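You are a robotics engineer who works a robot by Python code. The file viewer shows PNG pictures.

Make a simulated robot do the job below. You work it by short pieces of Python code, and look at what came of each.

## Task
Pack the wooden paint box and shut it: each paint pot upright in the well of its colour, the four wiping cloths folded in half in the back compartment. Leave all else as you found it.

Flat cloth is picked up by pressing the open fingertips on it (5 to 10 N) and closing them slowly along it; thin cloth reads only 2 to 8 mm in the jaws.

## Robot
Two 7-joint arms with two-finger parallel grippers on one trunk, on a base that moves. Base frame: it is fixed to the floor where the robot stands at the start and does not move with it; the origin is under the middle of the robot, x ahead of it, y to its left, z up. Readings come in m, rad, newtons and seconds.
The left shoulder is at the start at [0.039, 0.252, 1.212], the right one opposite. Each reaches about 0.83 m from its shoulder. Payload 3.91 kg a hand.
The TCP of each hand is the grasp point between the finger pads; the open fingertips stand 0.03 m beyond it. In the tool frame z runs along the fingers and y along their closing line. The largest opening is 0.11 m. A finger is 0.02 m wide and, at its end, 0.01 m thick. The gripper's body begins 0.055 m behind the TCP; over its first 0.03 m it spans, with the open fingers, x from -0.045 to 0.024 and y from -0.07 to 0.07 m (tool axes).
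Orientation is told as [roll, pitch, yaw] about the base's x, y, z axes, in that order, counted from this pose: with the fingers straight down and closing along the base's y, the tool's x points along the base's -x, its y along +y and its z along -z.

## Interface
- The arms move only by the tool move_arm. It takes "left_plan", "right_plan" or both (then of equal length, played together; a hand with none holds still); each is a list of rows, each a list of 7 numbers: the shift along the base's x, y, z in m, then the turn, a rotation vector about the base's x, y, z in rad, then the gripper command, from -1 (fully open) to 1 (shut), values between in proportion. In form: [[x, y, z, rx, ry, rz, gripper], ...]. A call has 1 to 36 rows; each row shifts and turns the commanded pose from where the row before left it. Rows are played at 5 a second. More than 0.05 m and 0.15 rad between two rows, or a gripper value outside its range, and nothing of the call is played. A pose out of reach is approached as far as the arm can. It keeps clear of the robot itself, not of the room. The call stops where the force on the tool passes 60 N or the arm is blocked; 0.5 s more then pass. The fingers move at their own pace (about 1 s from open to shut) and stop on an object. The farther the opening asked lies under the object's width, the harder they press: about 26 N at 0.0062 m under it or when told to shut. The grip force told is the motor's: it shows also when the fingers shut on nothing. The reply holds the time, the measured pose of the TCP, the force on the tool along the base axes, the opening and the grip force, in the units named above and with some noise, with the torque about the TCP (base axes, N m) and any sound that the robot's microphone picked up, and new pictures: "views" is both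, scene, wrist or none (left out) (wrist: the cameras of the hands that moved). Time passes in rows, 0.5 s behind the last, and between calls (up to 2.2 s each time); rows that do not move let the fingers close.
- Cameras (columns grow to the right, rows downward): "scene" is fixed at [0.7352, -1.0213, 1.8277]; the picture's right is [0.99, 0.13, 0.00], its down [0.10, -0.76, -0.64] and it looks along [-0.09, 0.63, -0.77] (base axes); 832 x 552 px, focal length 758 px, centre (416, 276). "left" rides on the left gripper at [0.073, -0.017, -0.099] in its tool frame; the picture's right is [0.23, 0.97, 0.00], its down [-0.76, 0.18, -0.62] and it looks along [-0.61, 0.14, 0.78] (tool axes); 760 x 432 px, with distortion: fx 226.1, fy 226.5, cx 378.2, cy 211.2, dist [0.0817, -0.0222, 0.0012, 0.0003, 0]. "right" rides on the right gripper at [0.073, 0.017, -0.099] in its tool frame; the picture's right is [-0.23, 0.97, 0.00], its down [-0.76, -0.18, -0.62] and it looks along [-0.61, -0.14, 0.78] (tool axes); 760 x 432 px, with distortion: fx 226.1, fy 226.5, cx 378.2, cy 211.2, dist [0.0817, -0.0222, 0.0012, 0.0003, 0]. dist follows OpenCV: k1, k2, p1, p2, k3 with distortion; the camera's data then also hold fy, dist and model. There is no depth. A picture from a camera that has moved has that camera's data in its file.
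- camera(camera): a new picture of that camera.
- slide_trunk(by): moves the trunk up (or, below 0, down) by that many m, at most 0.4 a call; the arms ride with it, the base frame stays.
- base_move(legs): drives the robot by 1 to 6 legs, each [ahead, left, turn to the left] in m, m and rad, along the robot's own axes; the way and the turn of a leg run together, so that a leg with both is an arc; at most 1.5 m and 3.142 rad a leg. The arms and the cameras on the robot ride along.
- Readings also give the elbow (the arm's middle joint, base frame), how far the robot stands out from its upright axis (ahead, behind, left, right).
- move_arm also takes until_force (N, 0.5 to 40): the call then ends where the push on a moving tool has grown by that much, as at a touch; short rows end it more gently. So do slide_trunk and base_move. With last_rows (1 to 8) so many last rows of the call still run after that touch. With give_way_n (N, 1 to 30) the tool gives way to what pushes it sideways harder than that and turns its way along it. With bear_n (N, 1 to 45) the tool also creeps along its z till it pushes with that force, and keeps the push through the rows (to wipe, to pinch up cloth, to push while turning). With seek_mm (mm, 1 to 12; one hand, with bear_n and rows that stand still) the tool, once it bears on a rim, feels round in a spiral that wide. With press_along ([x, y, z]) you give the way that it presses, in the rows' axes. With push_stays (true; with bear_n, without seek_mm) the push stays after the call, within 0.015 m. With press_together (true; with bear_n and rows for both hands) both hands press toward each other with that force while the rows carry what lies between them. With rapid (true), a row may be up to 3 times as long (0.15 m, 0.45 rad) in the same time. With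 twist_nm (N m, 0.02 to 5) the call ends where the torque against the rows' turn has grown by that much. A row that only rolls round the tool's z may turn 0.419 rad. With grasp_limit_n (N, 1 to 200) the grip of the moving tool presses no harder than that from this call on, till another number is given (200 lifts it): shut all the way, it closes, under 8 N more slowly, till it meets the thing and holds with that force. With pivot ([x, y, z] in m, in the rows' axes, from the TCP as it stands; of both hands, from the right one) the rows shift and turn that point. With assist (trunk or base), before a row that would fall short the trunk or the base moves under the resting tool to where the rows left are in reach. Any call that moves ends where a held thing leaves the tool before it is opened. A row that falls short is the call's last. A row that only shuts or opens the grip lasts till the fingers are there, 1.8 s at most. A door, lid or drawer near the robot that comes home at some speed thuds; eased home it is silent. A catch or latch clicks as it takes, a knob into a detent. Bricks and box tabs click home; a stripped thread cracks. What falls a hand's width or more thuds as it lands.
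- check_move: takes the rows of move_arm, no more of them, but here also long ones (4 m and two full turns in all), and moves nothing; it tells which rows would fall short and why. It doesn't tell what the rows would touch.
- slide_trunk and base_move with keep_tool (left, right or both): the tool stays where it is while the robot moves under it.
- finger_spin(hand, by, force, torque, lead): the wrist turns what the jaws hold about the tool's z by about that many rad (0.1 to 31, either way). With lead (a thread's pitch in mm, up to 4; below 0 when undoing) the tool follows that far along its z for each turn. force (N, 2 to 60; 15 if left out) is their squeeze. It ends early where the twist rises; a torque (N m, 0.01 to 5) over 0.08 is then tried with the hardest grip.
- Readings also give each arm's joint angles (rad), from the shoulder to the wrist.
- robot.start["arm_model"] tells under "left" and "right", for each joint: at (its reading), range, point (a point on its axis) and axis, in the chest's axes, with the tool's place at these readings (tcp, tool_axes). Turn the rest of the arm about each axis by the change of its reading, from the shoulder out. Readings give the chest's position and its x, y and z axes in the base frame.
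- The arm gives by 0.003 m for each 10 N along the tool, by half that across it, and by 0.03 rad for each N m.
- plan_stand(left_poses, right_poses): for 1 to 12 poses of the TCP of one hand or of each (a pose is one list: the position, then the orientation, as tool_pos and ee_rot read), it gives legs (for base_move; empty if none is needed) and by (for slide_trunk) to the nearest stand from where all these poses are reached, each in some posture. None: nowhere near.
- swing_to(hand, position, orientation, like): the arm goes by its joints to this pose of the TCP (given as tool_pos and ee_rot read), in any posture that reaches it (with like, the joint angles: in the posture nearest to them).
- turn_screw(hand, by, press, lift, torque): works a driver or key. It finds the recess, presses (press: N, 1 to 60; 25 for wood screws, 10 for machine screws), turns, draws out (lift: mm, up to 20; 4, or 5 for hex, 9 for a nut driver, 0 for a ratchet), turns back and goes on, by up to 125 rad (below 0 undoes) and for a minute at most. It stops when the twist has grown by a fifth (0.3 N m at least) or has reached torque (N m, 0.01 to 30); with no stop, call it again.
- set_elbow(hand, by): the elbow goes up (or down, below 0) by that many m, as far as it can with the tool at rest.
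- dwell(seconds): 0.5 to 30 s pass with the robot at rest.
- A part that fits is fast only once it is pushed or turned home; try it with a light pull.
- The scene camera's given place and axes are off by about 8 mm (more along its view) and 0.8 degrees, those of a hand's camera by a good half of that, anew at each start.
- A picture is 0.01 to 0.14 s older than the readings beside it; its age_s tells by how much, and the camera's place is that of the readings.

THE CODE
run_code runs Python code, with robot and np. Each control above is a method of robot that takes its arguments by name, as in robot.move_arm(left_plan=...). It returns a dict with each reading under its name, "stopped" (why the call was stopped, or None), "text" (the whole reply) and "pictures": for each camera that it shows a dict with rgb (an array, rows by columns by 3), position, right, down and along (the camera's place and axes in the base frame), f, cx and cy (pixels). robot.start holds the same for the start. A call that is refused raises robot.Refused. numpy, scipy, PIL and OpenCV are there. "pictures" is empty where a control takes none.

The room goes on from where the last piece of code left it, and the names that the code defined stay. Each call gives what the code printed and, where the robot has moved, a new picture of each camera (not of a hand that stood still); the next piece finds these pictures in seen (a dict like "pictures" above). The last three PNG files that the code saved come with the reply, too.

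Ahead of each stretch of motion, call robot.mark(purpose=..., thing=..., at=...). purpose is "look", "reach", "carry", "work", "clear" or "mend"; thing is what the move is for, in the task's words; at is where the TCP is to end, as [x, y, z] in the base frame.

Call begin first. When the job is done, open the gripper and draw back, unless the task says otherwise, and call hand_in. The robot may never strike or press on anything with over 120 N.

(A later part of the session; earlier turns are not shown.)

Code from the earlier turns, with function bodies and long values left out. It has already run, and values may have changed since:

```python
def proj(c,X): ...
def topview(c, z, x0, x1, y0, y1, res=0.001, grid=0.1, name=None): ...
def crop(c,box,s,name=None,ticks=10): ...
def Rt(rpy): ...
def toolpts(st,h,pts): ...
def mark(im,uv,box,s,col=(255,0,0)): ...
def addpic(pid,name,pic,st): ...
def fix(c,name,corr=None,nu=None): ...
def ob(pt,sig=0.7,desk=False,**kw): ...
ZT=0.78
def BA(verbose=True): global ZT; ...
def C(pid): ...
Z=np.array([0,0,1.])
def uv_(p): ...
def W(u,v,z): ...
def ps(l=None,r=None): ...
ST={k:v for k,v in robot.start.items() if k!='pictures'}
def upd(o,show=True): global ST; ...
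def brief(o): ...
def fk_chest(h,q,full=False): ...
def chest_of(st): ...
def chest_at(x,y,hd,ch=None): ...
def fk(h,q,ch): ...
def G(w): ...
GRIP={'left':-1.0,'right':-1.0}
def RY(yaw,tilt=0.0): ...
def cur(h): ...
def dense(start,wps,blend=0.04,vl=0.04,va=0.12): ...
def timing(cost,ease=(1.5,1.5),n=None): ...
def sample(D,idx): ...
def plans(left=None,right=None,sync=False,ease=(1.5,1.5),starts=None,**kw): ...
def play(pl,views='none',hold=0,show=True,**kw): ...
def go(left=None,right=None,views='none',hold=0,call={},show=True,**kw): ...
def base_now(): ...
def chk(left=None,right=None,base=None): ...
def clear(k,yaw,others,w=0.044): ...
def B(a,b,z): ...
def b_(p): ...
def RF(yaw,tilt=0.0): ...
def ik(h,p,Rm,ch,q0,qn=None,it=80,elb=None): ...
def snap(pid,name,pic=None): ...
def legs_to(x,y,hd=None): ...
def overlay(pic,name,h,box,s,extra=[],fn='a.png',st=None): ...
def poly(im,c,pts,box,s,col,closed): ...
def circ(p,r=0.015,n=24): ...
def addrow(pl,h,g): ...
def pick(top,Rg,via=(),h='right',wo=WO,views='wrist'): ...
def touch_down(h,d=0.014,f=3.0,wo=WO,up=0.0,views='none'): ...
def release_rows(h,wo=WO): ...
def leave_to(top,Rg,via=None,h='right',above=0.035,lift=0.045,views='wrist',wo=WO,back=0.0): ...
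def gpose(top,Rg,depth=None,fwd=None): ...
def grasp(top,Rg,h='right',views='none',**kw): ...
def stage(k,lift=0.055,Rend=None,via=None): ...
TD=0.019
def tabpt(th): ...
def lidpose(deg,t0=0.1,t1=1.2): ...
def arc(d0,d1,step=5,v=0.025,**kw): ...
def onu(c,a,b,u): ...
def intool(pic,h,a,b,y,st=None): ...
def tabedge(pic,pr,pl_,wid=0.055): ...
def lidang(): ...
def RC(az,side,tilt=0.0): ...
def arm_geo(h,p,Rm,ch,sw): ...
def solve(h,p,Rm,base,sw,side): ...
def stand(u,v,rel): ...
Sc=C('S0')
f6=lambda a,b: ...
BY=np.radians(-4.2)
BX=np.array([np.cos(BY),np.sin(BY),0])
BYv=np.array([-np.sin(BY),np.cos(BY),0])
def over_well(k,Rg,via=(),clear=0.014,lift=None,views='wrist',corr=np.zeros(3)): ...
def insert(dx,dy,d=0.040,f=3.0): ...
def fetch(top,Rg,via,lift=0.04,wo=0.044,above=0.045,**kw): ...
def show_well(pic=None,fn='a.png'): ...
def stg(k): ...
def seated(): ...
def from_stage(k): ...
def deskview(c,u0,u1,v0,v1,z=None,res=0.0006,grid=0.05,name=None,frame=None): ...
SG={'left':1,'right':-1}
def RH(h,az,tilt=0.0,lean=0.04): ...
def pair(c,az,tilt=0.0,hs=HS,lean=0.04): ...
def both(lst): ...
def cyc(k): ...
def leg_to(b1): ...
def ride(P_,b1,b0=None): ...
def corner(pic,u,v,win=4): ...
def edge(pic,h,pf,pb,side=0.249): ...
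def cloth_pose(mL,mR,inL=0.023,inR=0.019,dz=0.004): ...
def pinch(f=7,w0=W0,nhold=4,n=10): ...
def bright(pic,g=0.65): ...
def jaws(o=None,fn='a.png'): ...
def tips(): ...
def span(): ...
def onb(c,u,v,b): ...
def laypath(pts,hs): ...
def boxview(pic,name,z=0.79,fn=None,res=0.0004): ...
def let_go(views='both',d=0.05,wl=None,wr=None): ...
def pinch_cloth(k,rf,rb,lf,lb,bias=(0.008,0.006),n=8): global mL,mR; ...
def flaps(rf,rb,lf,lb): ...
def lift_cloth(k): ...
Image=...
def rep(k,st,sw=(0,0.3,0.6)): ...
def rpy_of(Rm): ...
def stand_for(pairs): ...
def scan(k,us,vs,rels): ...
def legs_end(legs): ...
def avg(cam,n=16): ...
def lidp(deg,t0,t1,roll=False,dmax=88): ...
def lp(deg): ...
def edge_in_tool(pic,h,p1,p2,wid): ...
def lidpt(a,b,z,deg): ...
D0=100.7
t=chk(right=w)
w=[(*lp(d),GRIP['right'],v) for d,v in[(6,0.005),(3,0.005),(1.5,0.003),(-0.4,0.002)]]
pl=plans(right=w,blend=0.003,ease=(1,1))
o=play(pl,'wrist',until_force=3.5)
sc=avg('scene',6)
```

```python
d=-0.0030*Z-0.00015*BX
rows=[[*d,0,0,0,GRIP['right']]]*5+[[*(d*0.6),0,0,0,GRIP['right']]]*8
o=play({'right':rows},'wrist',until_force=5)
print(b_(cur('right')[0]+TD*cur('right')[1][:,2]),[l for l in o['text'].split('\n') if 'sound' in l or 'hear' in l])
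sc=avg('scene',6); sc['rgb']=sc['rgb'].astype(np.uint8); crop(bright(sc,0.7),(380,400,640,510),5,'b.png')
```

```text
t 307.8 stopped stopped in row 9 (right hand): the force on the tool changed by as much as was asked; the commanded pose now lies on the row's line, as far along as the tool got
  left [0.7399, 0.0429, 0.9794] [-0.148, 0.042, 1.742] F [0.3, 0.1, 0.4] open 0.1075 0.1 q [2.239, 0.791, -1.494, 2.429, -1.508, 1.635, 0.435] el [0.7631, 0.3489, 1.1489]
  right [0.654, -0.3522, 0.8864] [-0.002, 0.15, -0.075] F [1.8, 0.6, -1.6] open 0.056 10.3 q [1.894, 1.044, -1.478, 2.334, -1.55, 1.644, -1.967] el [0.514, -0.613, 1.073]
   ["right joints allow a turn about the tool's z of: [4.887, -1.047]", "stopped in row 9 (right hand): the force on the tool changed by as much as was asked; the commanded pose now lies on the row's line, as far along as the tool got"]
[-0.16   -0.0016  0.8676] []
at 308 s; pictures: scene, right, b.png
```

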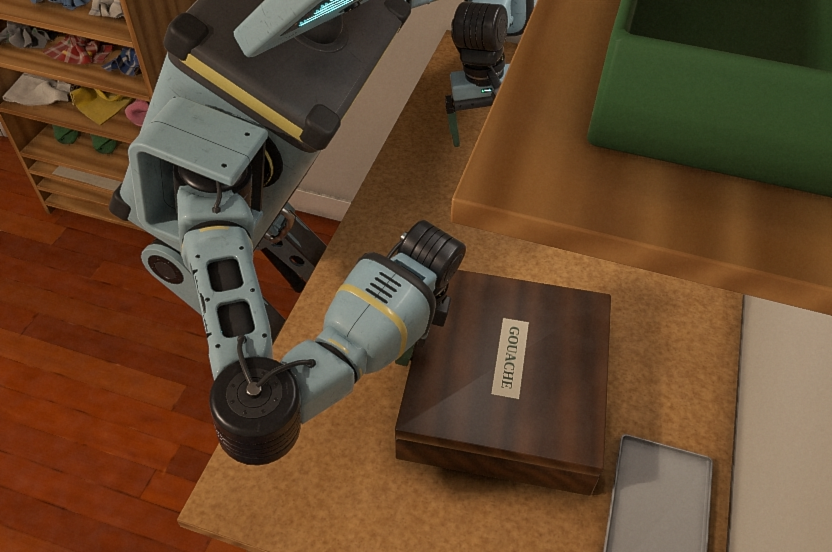

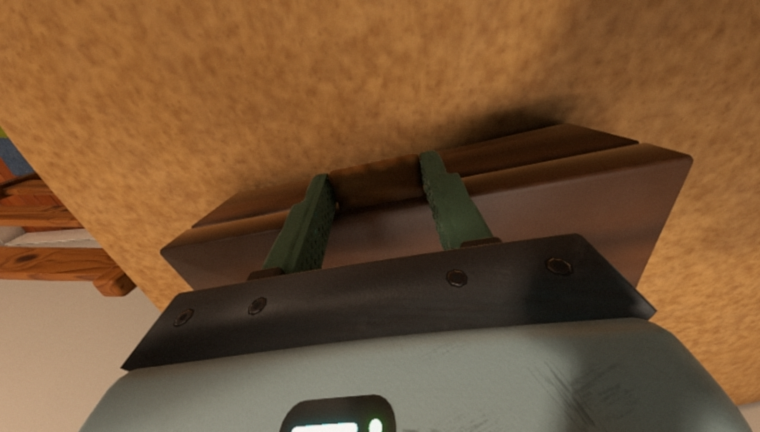

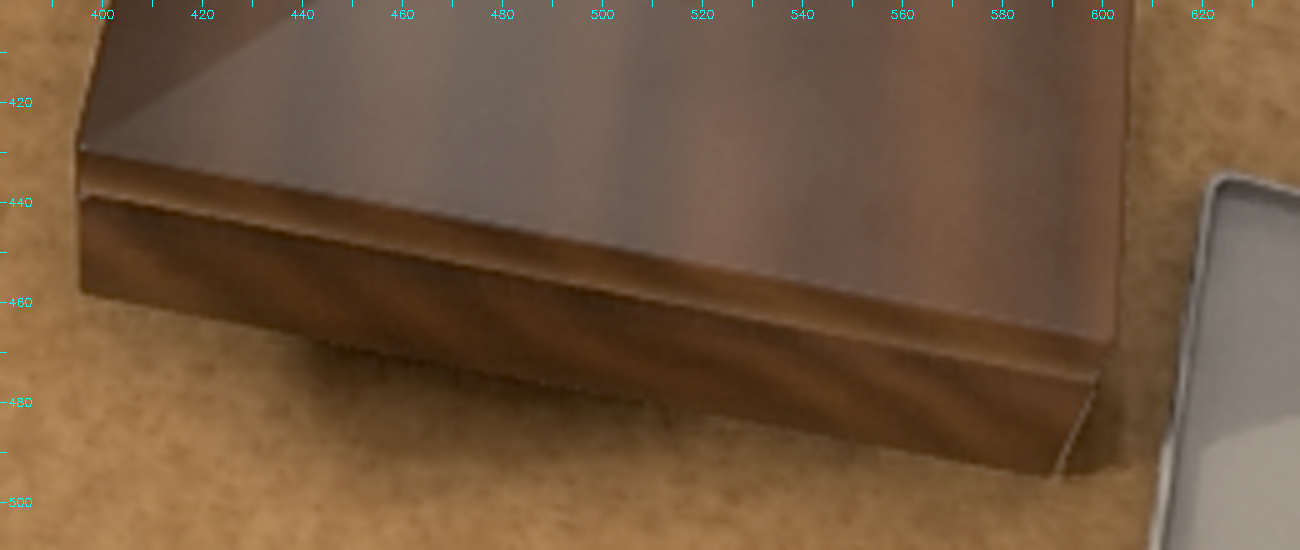

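```python
s0=robot.start['pictures']['scene']
Image.fromarray(np.vstack([crop(bright(s0,0.7),(385,415,465,470),12,None,10),crop(bright(sc,0.7),(385,415,465,470),12,None,10)])).save('b.png')
g0=s0['rgb'].astype(float).sum(2); g1=sc['rgb'].astype(float).sum(2)
for x in(402,420):
    print(x); print(np.round(g0[424:468,x-1:x+2].mean(1))); print(np.round(g1[424:468,x-1:x+2].mean(1)))
print(proj(Sc,B(-0.144,-0.154,0.867)),proj(Sc,B(-0.144,-0.154,0.8445)),proj(Sc,B(-0.144,-0.154,ZT)))
```

```text
402
[145. 152. 155. 165. 176. 178. 182. 183. 123.  98. 103. 102. 109. 124. 142. 162. 164. 100.  94.  96. 101. 106. 108. 114. 119. 120. 119. 115. 106.  97.  95.  88.  85.  89.  92.  87. 108. 208. 184. 188. 197. 193. 204.
 224.]
[106. 111. 118. 121. 122. 122. 115.  69.  67.  75.  81.  92. 108. 133. 161. 143.  63.  66.  75.  80.  82.  91.  98. 102. 108. 106. 107. 105.  98.  93.  91.  87.  89.  92.  91.  94. 196. 212. 194. 195. 199. 197. 205.
 227.]
420
[207. 203. 201. 200. 200. 202. 203. 209. 208. 206. 193. 145. 113.  97.  94.  96. 108. 125. 147. 160. 122. 108. 112. 106. 106. 108. 109.  98.  90.  84.  85.  86.  90.  96.  97.  96.  97. 103.  98. 106. 155. 176. 183.
 182.]
[169. 167. 165. 166. 163. 161. 159. 157. 158. 154. 115.  79.  80.  77.  80.  90. 108. 137. 164.  70.  58.  69.  69.  70.  74.  74.  72.  70.  67.  66.  70.  70.  74.  81.  83.  83.  84.  87.  86. 119. 166. 178. 183.
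 181.]
[[394.8184 430.0219]] [[394.9893 437.6967]] [[395.4578 458.7228]]
at 308 s; pictures: b.png
```

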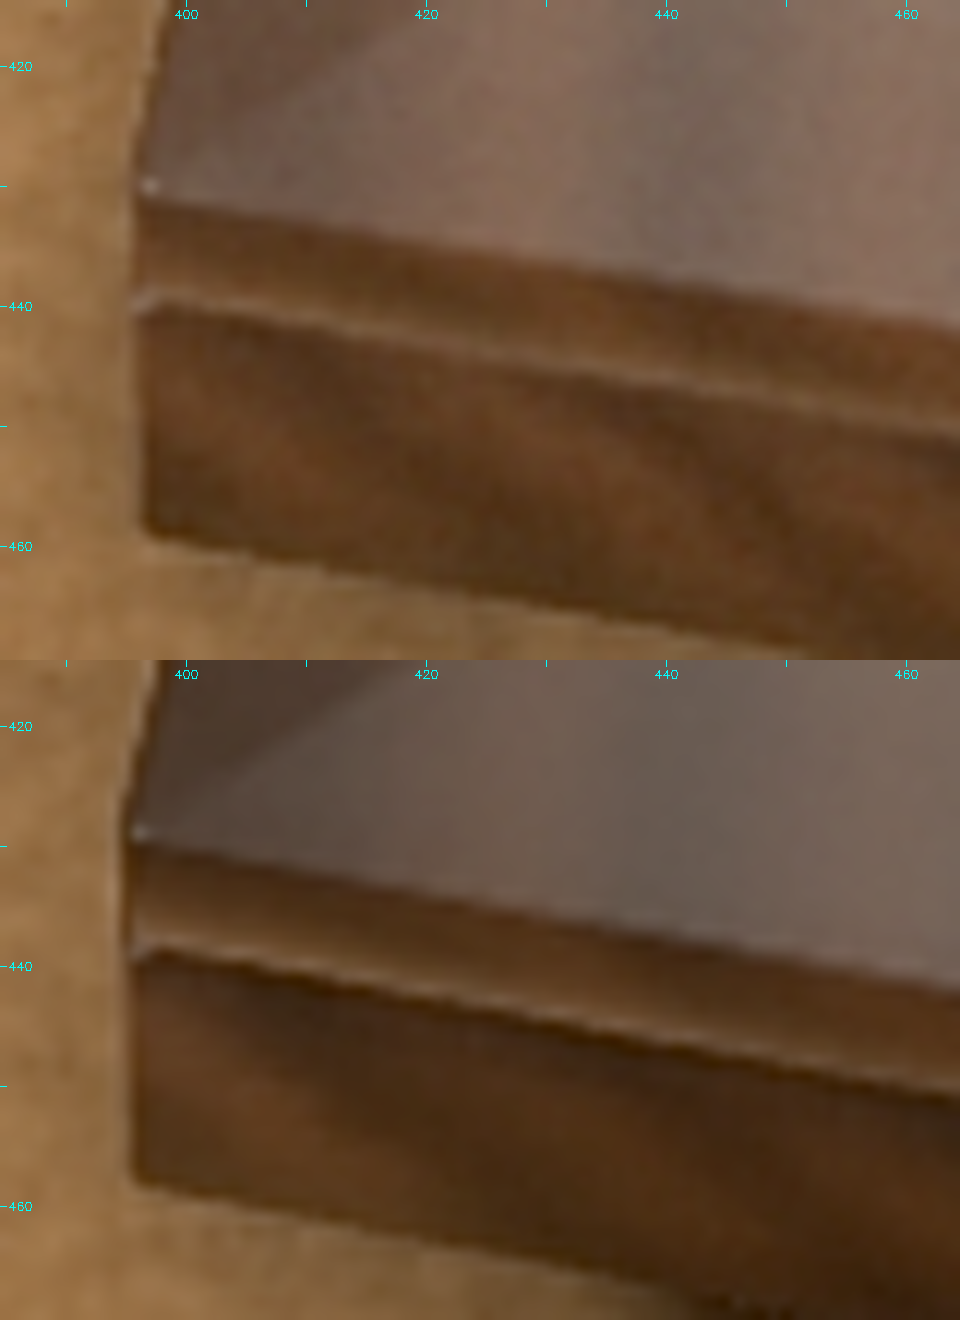

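```python
p,Rm=cur('right')
pe=p+0.15*Z-0.16*BYv+0.0*BX
w=[(p+0.05*Z-0.004*BX,Rm,G(0.085),0.02),(pe,RY(BY-0.1,-0.12),-1,0.035)]
t=chk(right=w); print(t)
if 'every row' in t:
    robot.mark(purpose='clear',thing='lid of the paint box',at=pe.tolist())
    GRIP['right']=G(0.078)
    pl=plans(right=w,blend=0.025)
    pl={'right':np.vstack([[0,0,-0.001,0,0,0,G(0.078)],pl['right']])}
    o=play(pl,'both',grasp_limit_n=200)
    print([l for l in o['text'].split('\n') if 'sound' in l or 'hear' in l])
    sc=avg('scene',6); sc['rgb']=sc['rgb'].astype(np.uint8)
    Image.fromarray(np.vstack([s0['rgb'],sc['rgb']])).save('b.png')
```

```text
every row is in reach
t 310.9 stopped None
  left [0.7396, 0.0428, 0.9796] [-0.148, 0.042, 1.742] F [0.2, 0.0, 0.4] open 0.1075 0.0 q [2.239, 0.791, -1.494, 2.429, -1.508, 1.635, 0.435] el [0.7631, 0.3489, 1.1489]
  right [0.6414, -0.5114, 1.0346] [0.007, 0.129, -0.166] F [-0.7, -0.3, 0.1] open 0.1084 0.0 q [2.091, 1.391, -1.197, 2.098, -1.272, 1.99, -2.391] el [0.4041, -0.642, 1.119]
   ["right joints allow a turn about the tool's z of: [5.411, -0.524]"]
[]
at 311 s; pictures: scene, right, b.png
```

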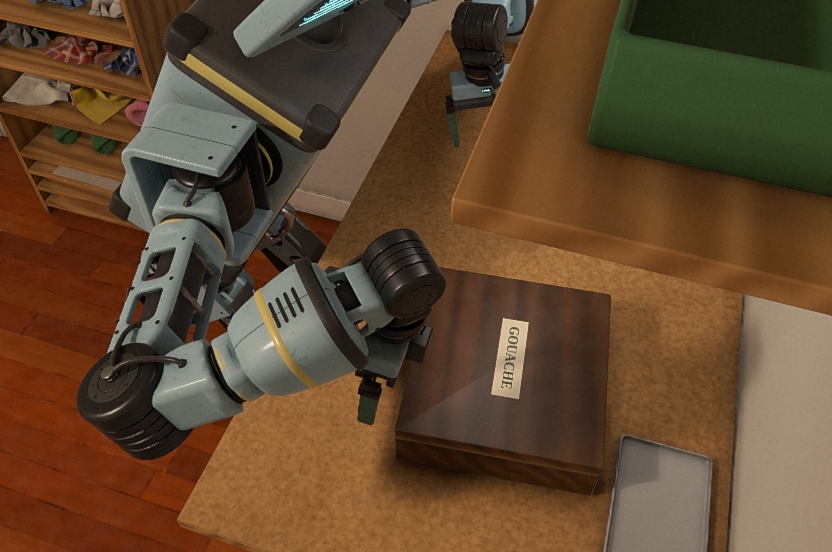

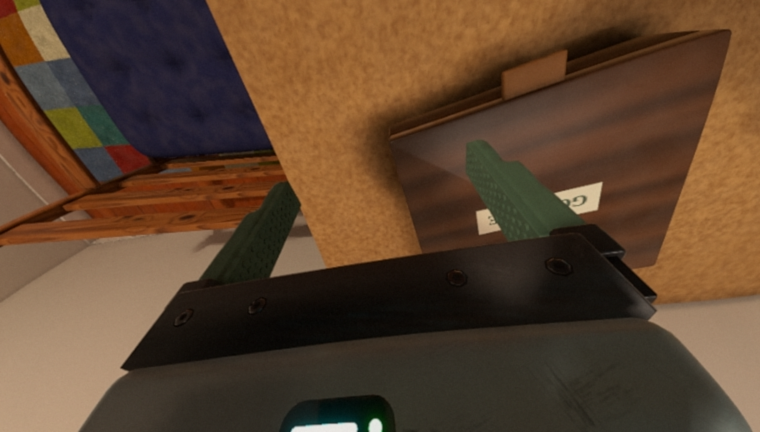

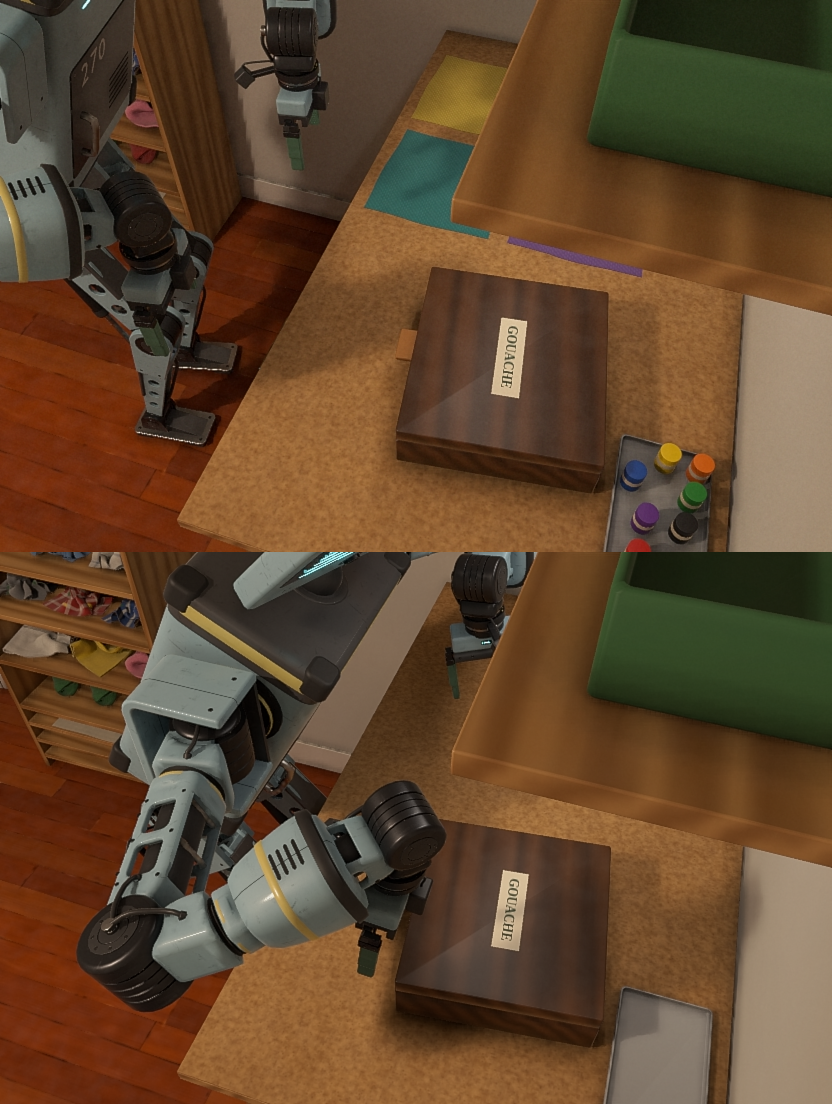

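```python
g1=sc['rgb'].astype(float).sum(2)
def step(g,x,y0,y1,sign):
    pr=g[y0:y1,x-1:x+2].mean(1); d=np.diff(pr)*sign; i=int(np.argmax(d)); j=slice(max(i-1,0),i+2); ww=np.clip(d[j],0,None)
    return y0+0.5+float((np.arange(len(d))[j]*ww).sum()/ww.sum())
for nm,g in(('start',g0),('now',g1)):
    print(nm,[round(step(g,x,int(455+(x-400)*0.18),int(466+(x-400)*0.18),1)-step(g,x,int(427+(x-400)*0.18),int(435+(x-400)*0.18),-1),2) for x in(404,410,416,422,428,434,440)])
Image.fromarray(np.vstack([crop(bright(s0,0.7),(385,415,625,505),5,None,20),crop(bright(sc,0.7),(385,415,625,505),5,None,20)])).save('b.png')
print({h:(b_(tips()[h]),ST[h+'_opening']) for h in SG})
```

```text
start [28.38, 28.61, 28.46, 28.69, 28.99, 29.01, 28.92]
now [31.48, 30.53, 30.55, 30.44, 30.18, 31.84, 30.59]
{'left': (array([-0.0961,  0.3985,  0.95  ]), 0.1075), 'right': (array([-0.1619, -0.1607,  1.0048]), 0.1084)}
at 311 s; pictures: b.png
```

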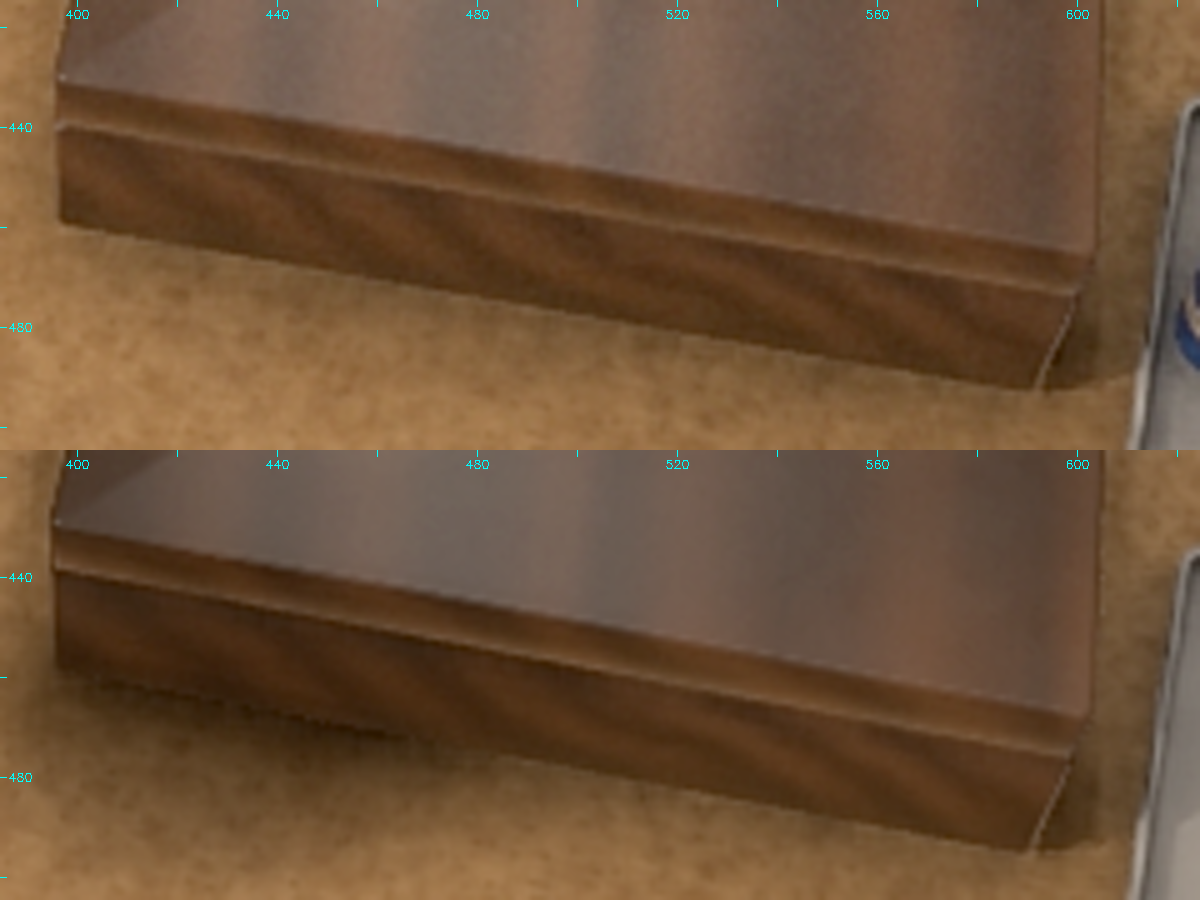

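```python
def fit(g,xs,f,sign,hw=3):
    ys=[step(g,x,int(round(f(x)))-hw,int(round(f(x)))+hw+1,sign) for x in xs]; k=np.polyfit(xs,ys,1)
    r=np.array(ys)-np.polyval(k,xs); m=np.abs(r)<max(0.3,2*r.std()); return np.polyfit(np.array(xs)[m],np.array(ys)[m],1),r[m].std()
for nm,g,top,bot in(('start',g0,lambda x:431.3+(x-400)*0.171,lambda x:459.9+(x-400)*0.171),('now',g1,lambda x:430.3+(x-400)*0.19,lambda x:459.2+(x-400)*0.19)):
    kt,st_=fit(g,list(range(404,560,2)),top,-1); kb,sb=fit(g,list(range(490,580,1)),bot,1)
    print(nm,'top',kt,round(st_,2),'bottom',kb,round(sb,2),'height at x=402, 500:',[round(float(np.polyval(kb,x)-np.polyval(kt,x)),2) for x in(402,500)],'top y at 402/420',np.polyval(kt,[402,420]))
```

```text
start top [  0.1689 363.5737] 0.17 bottom [  0.1744 390.173 ] 0.09 height at x=402, 500: [28.8, 29.33] top y at 402/420 [431.4683 434.5083]
now top [  0.1854 356.1145] 0.15 bottom [  0.1911 382.709 ] 0.11 height at x=402, 500: [28.91, 29.47] top y at 402/420 [430.6397 433.9766]
at 311 s; pictures: none, as the robot has not moved
```

Request:
hand_in()

```text
Handed in.
```

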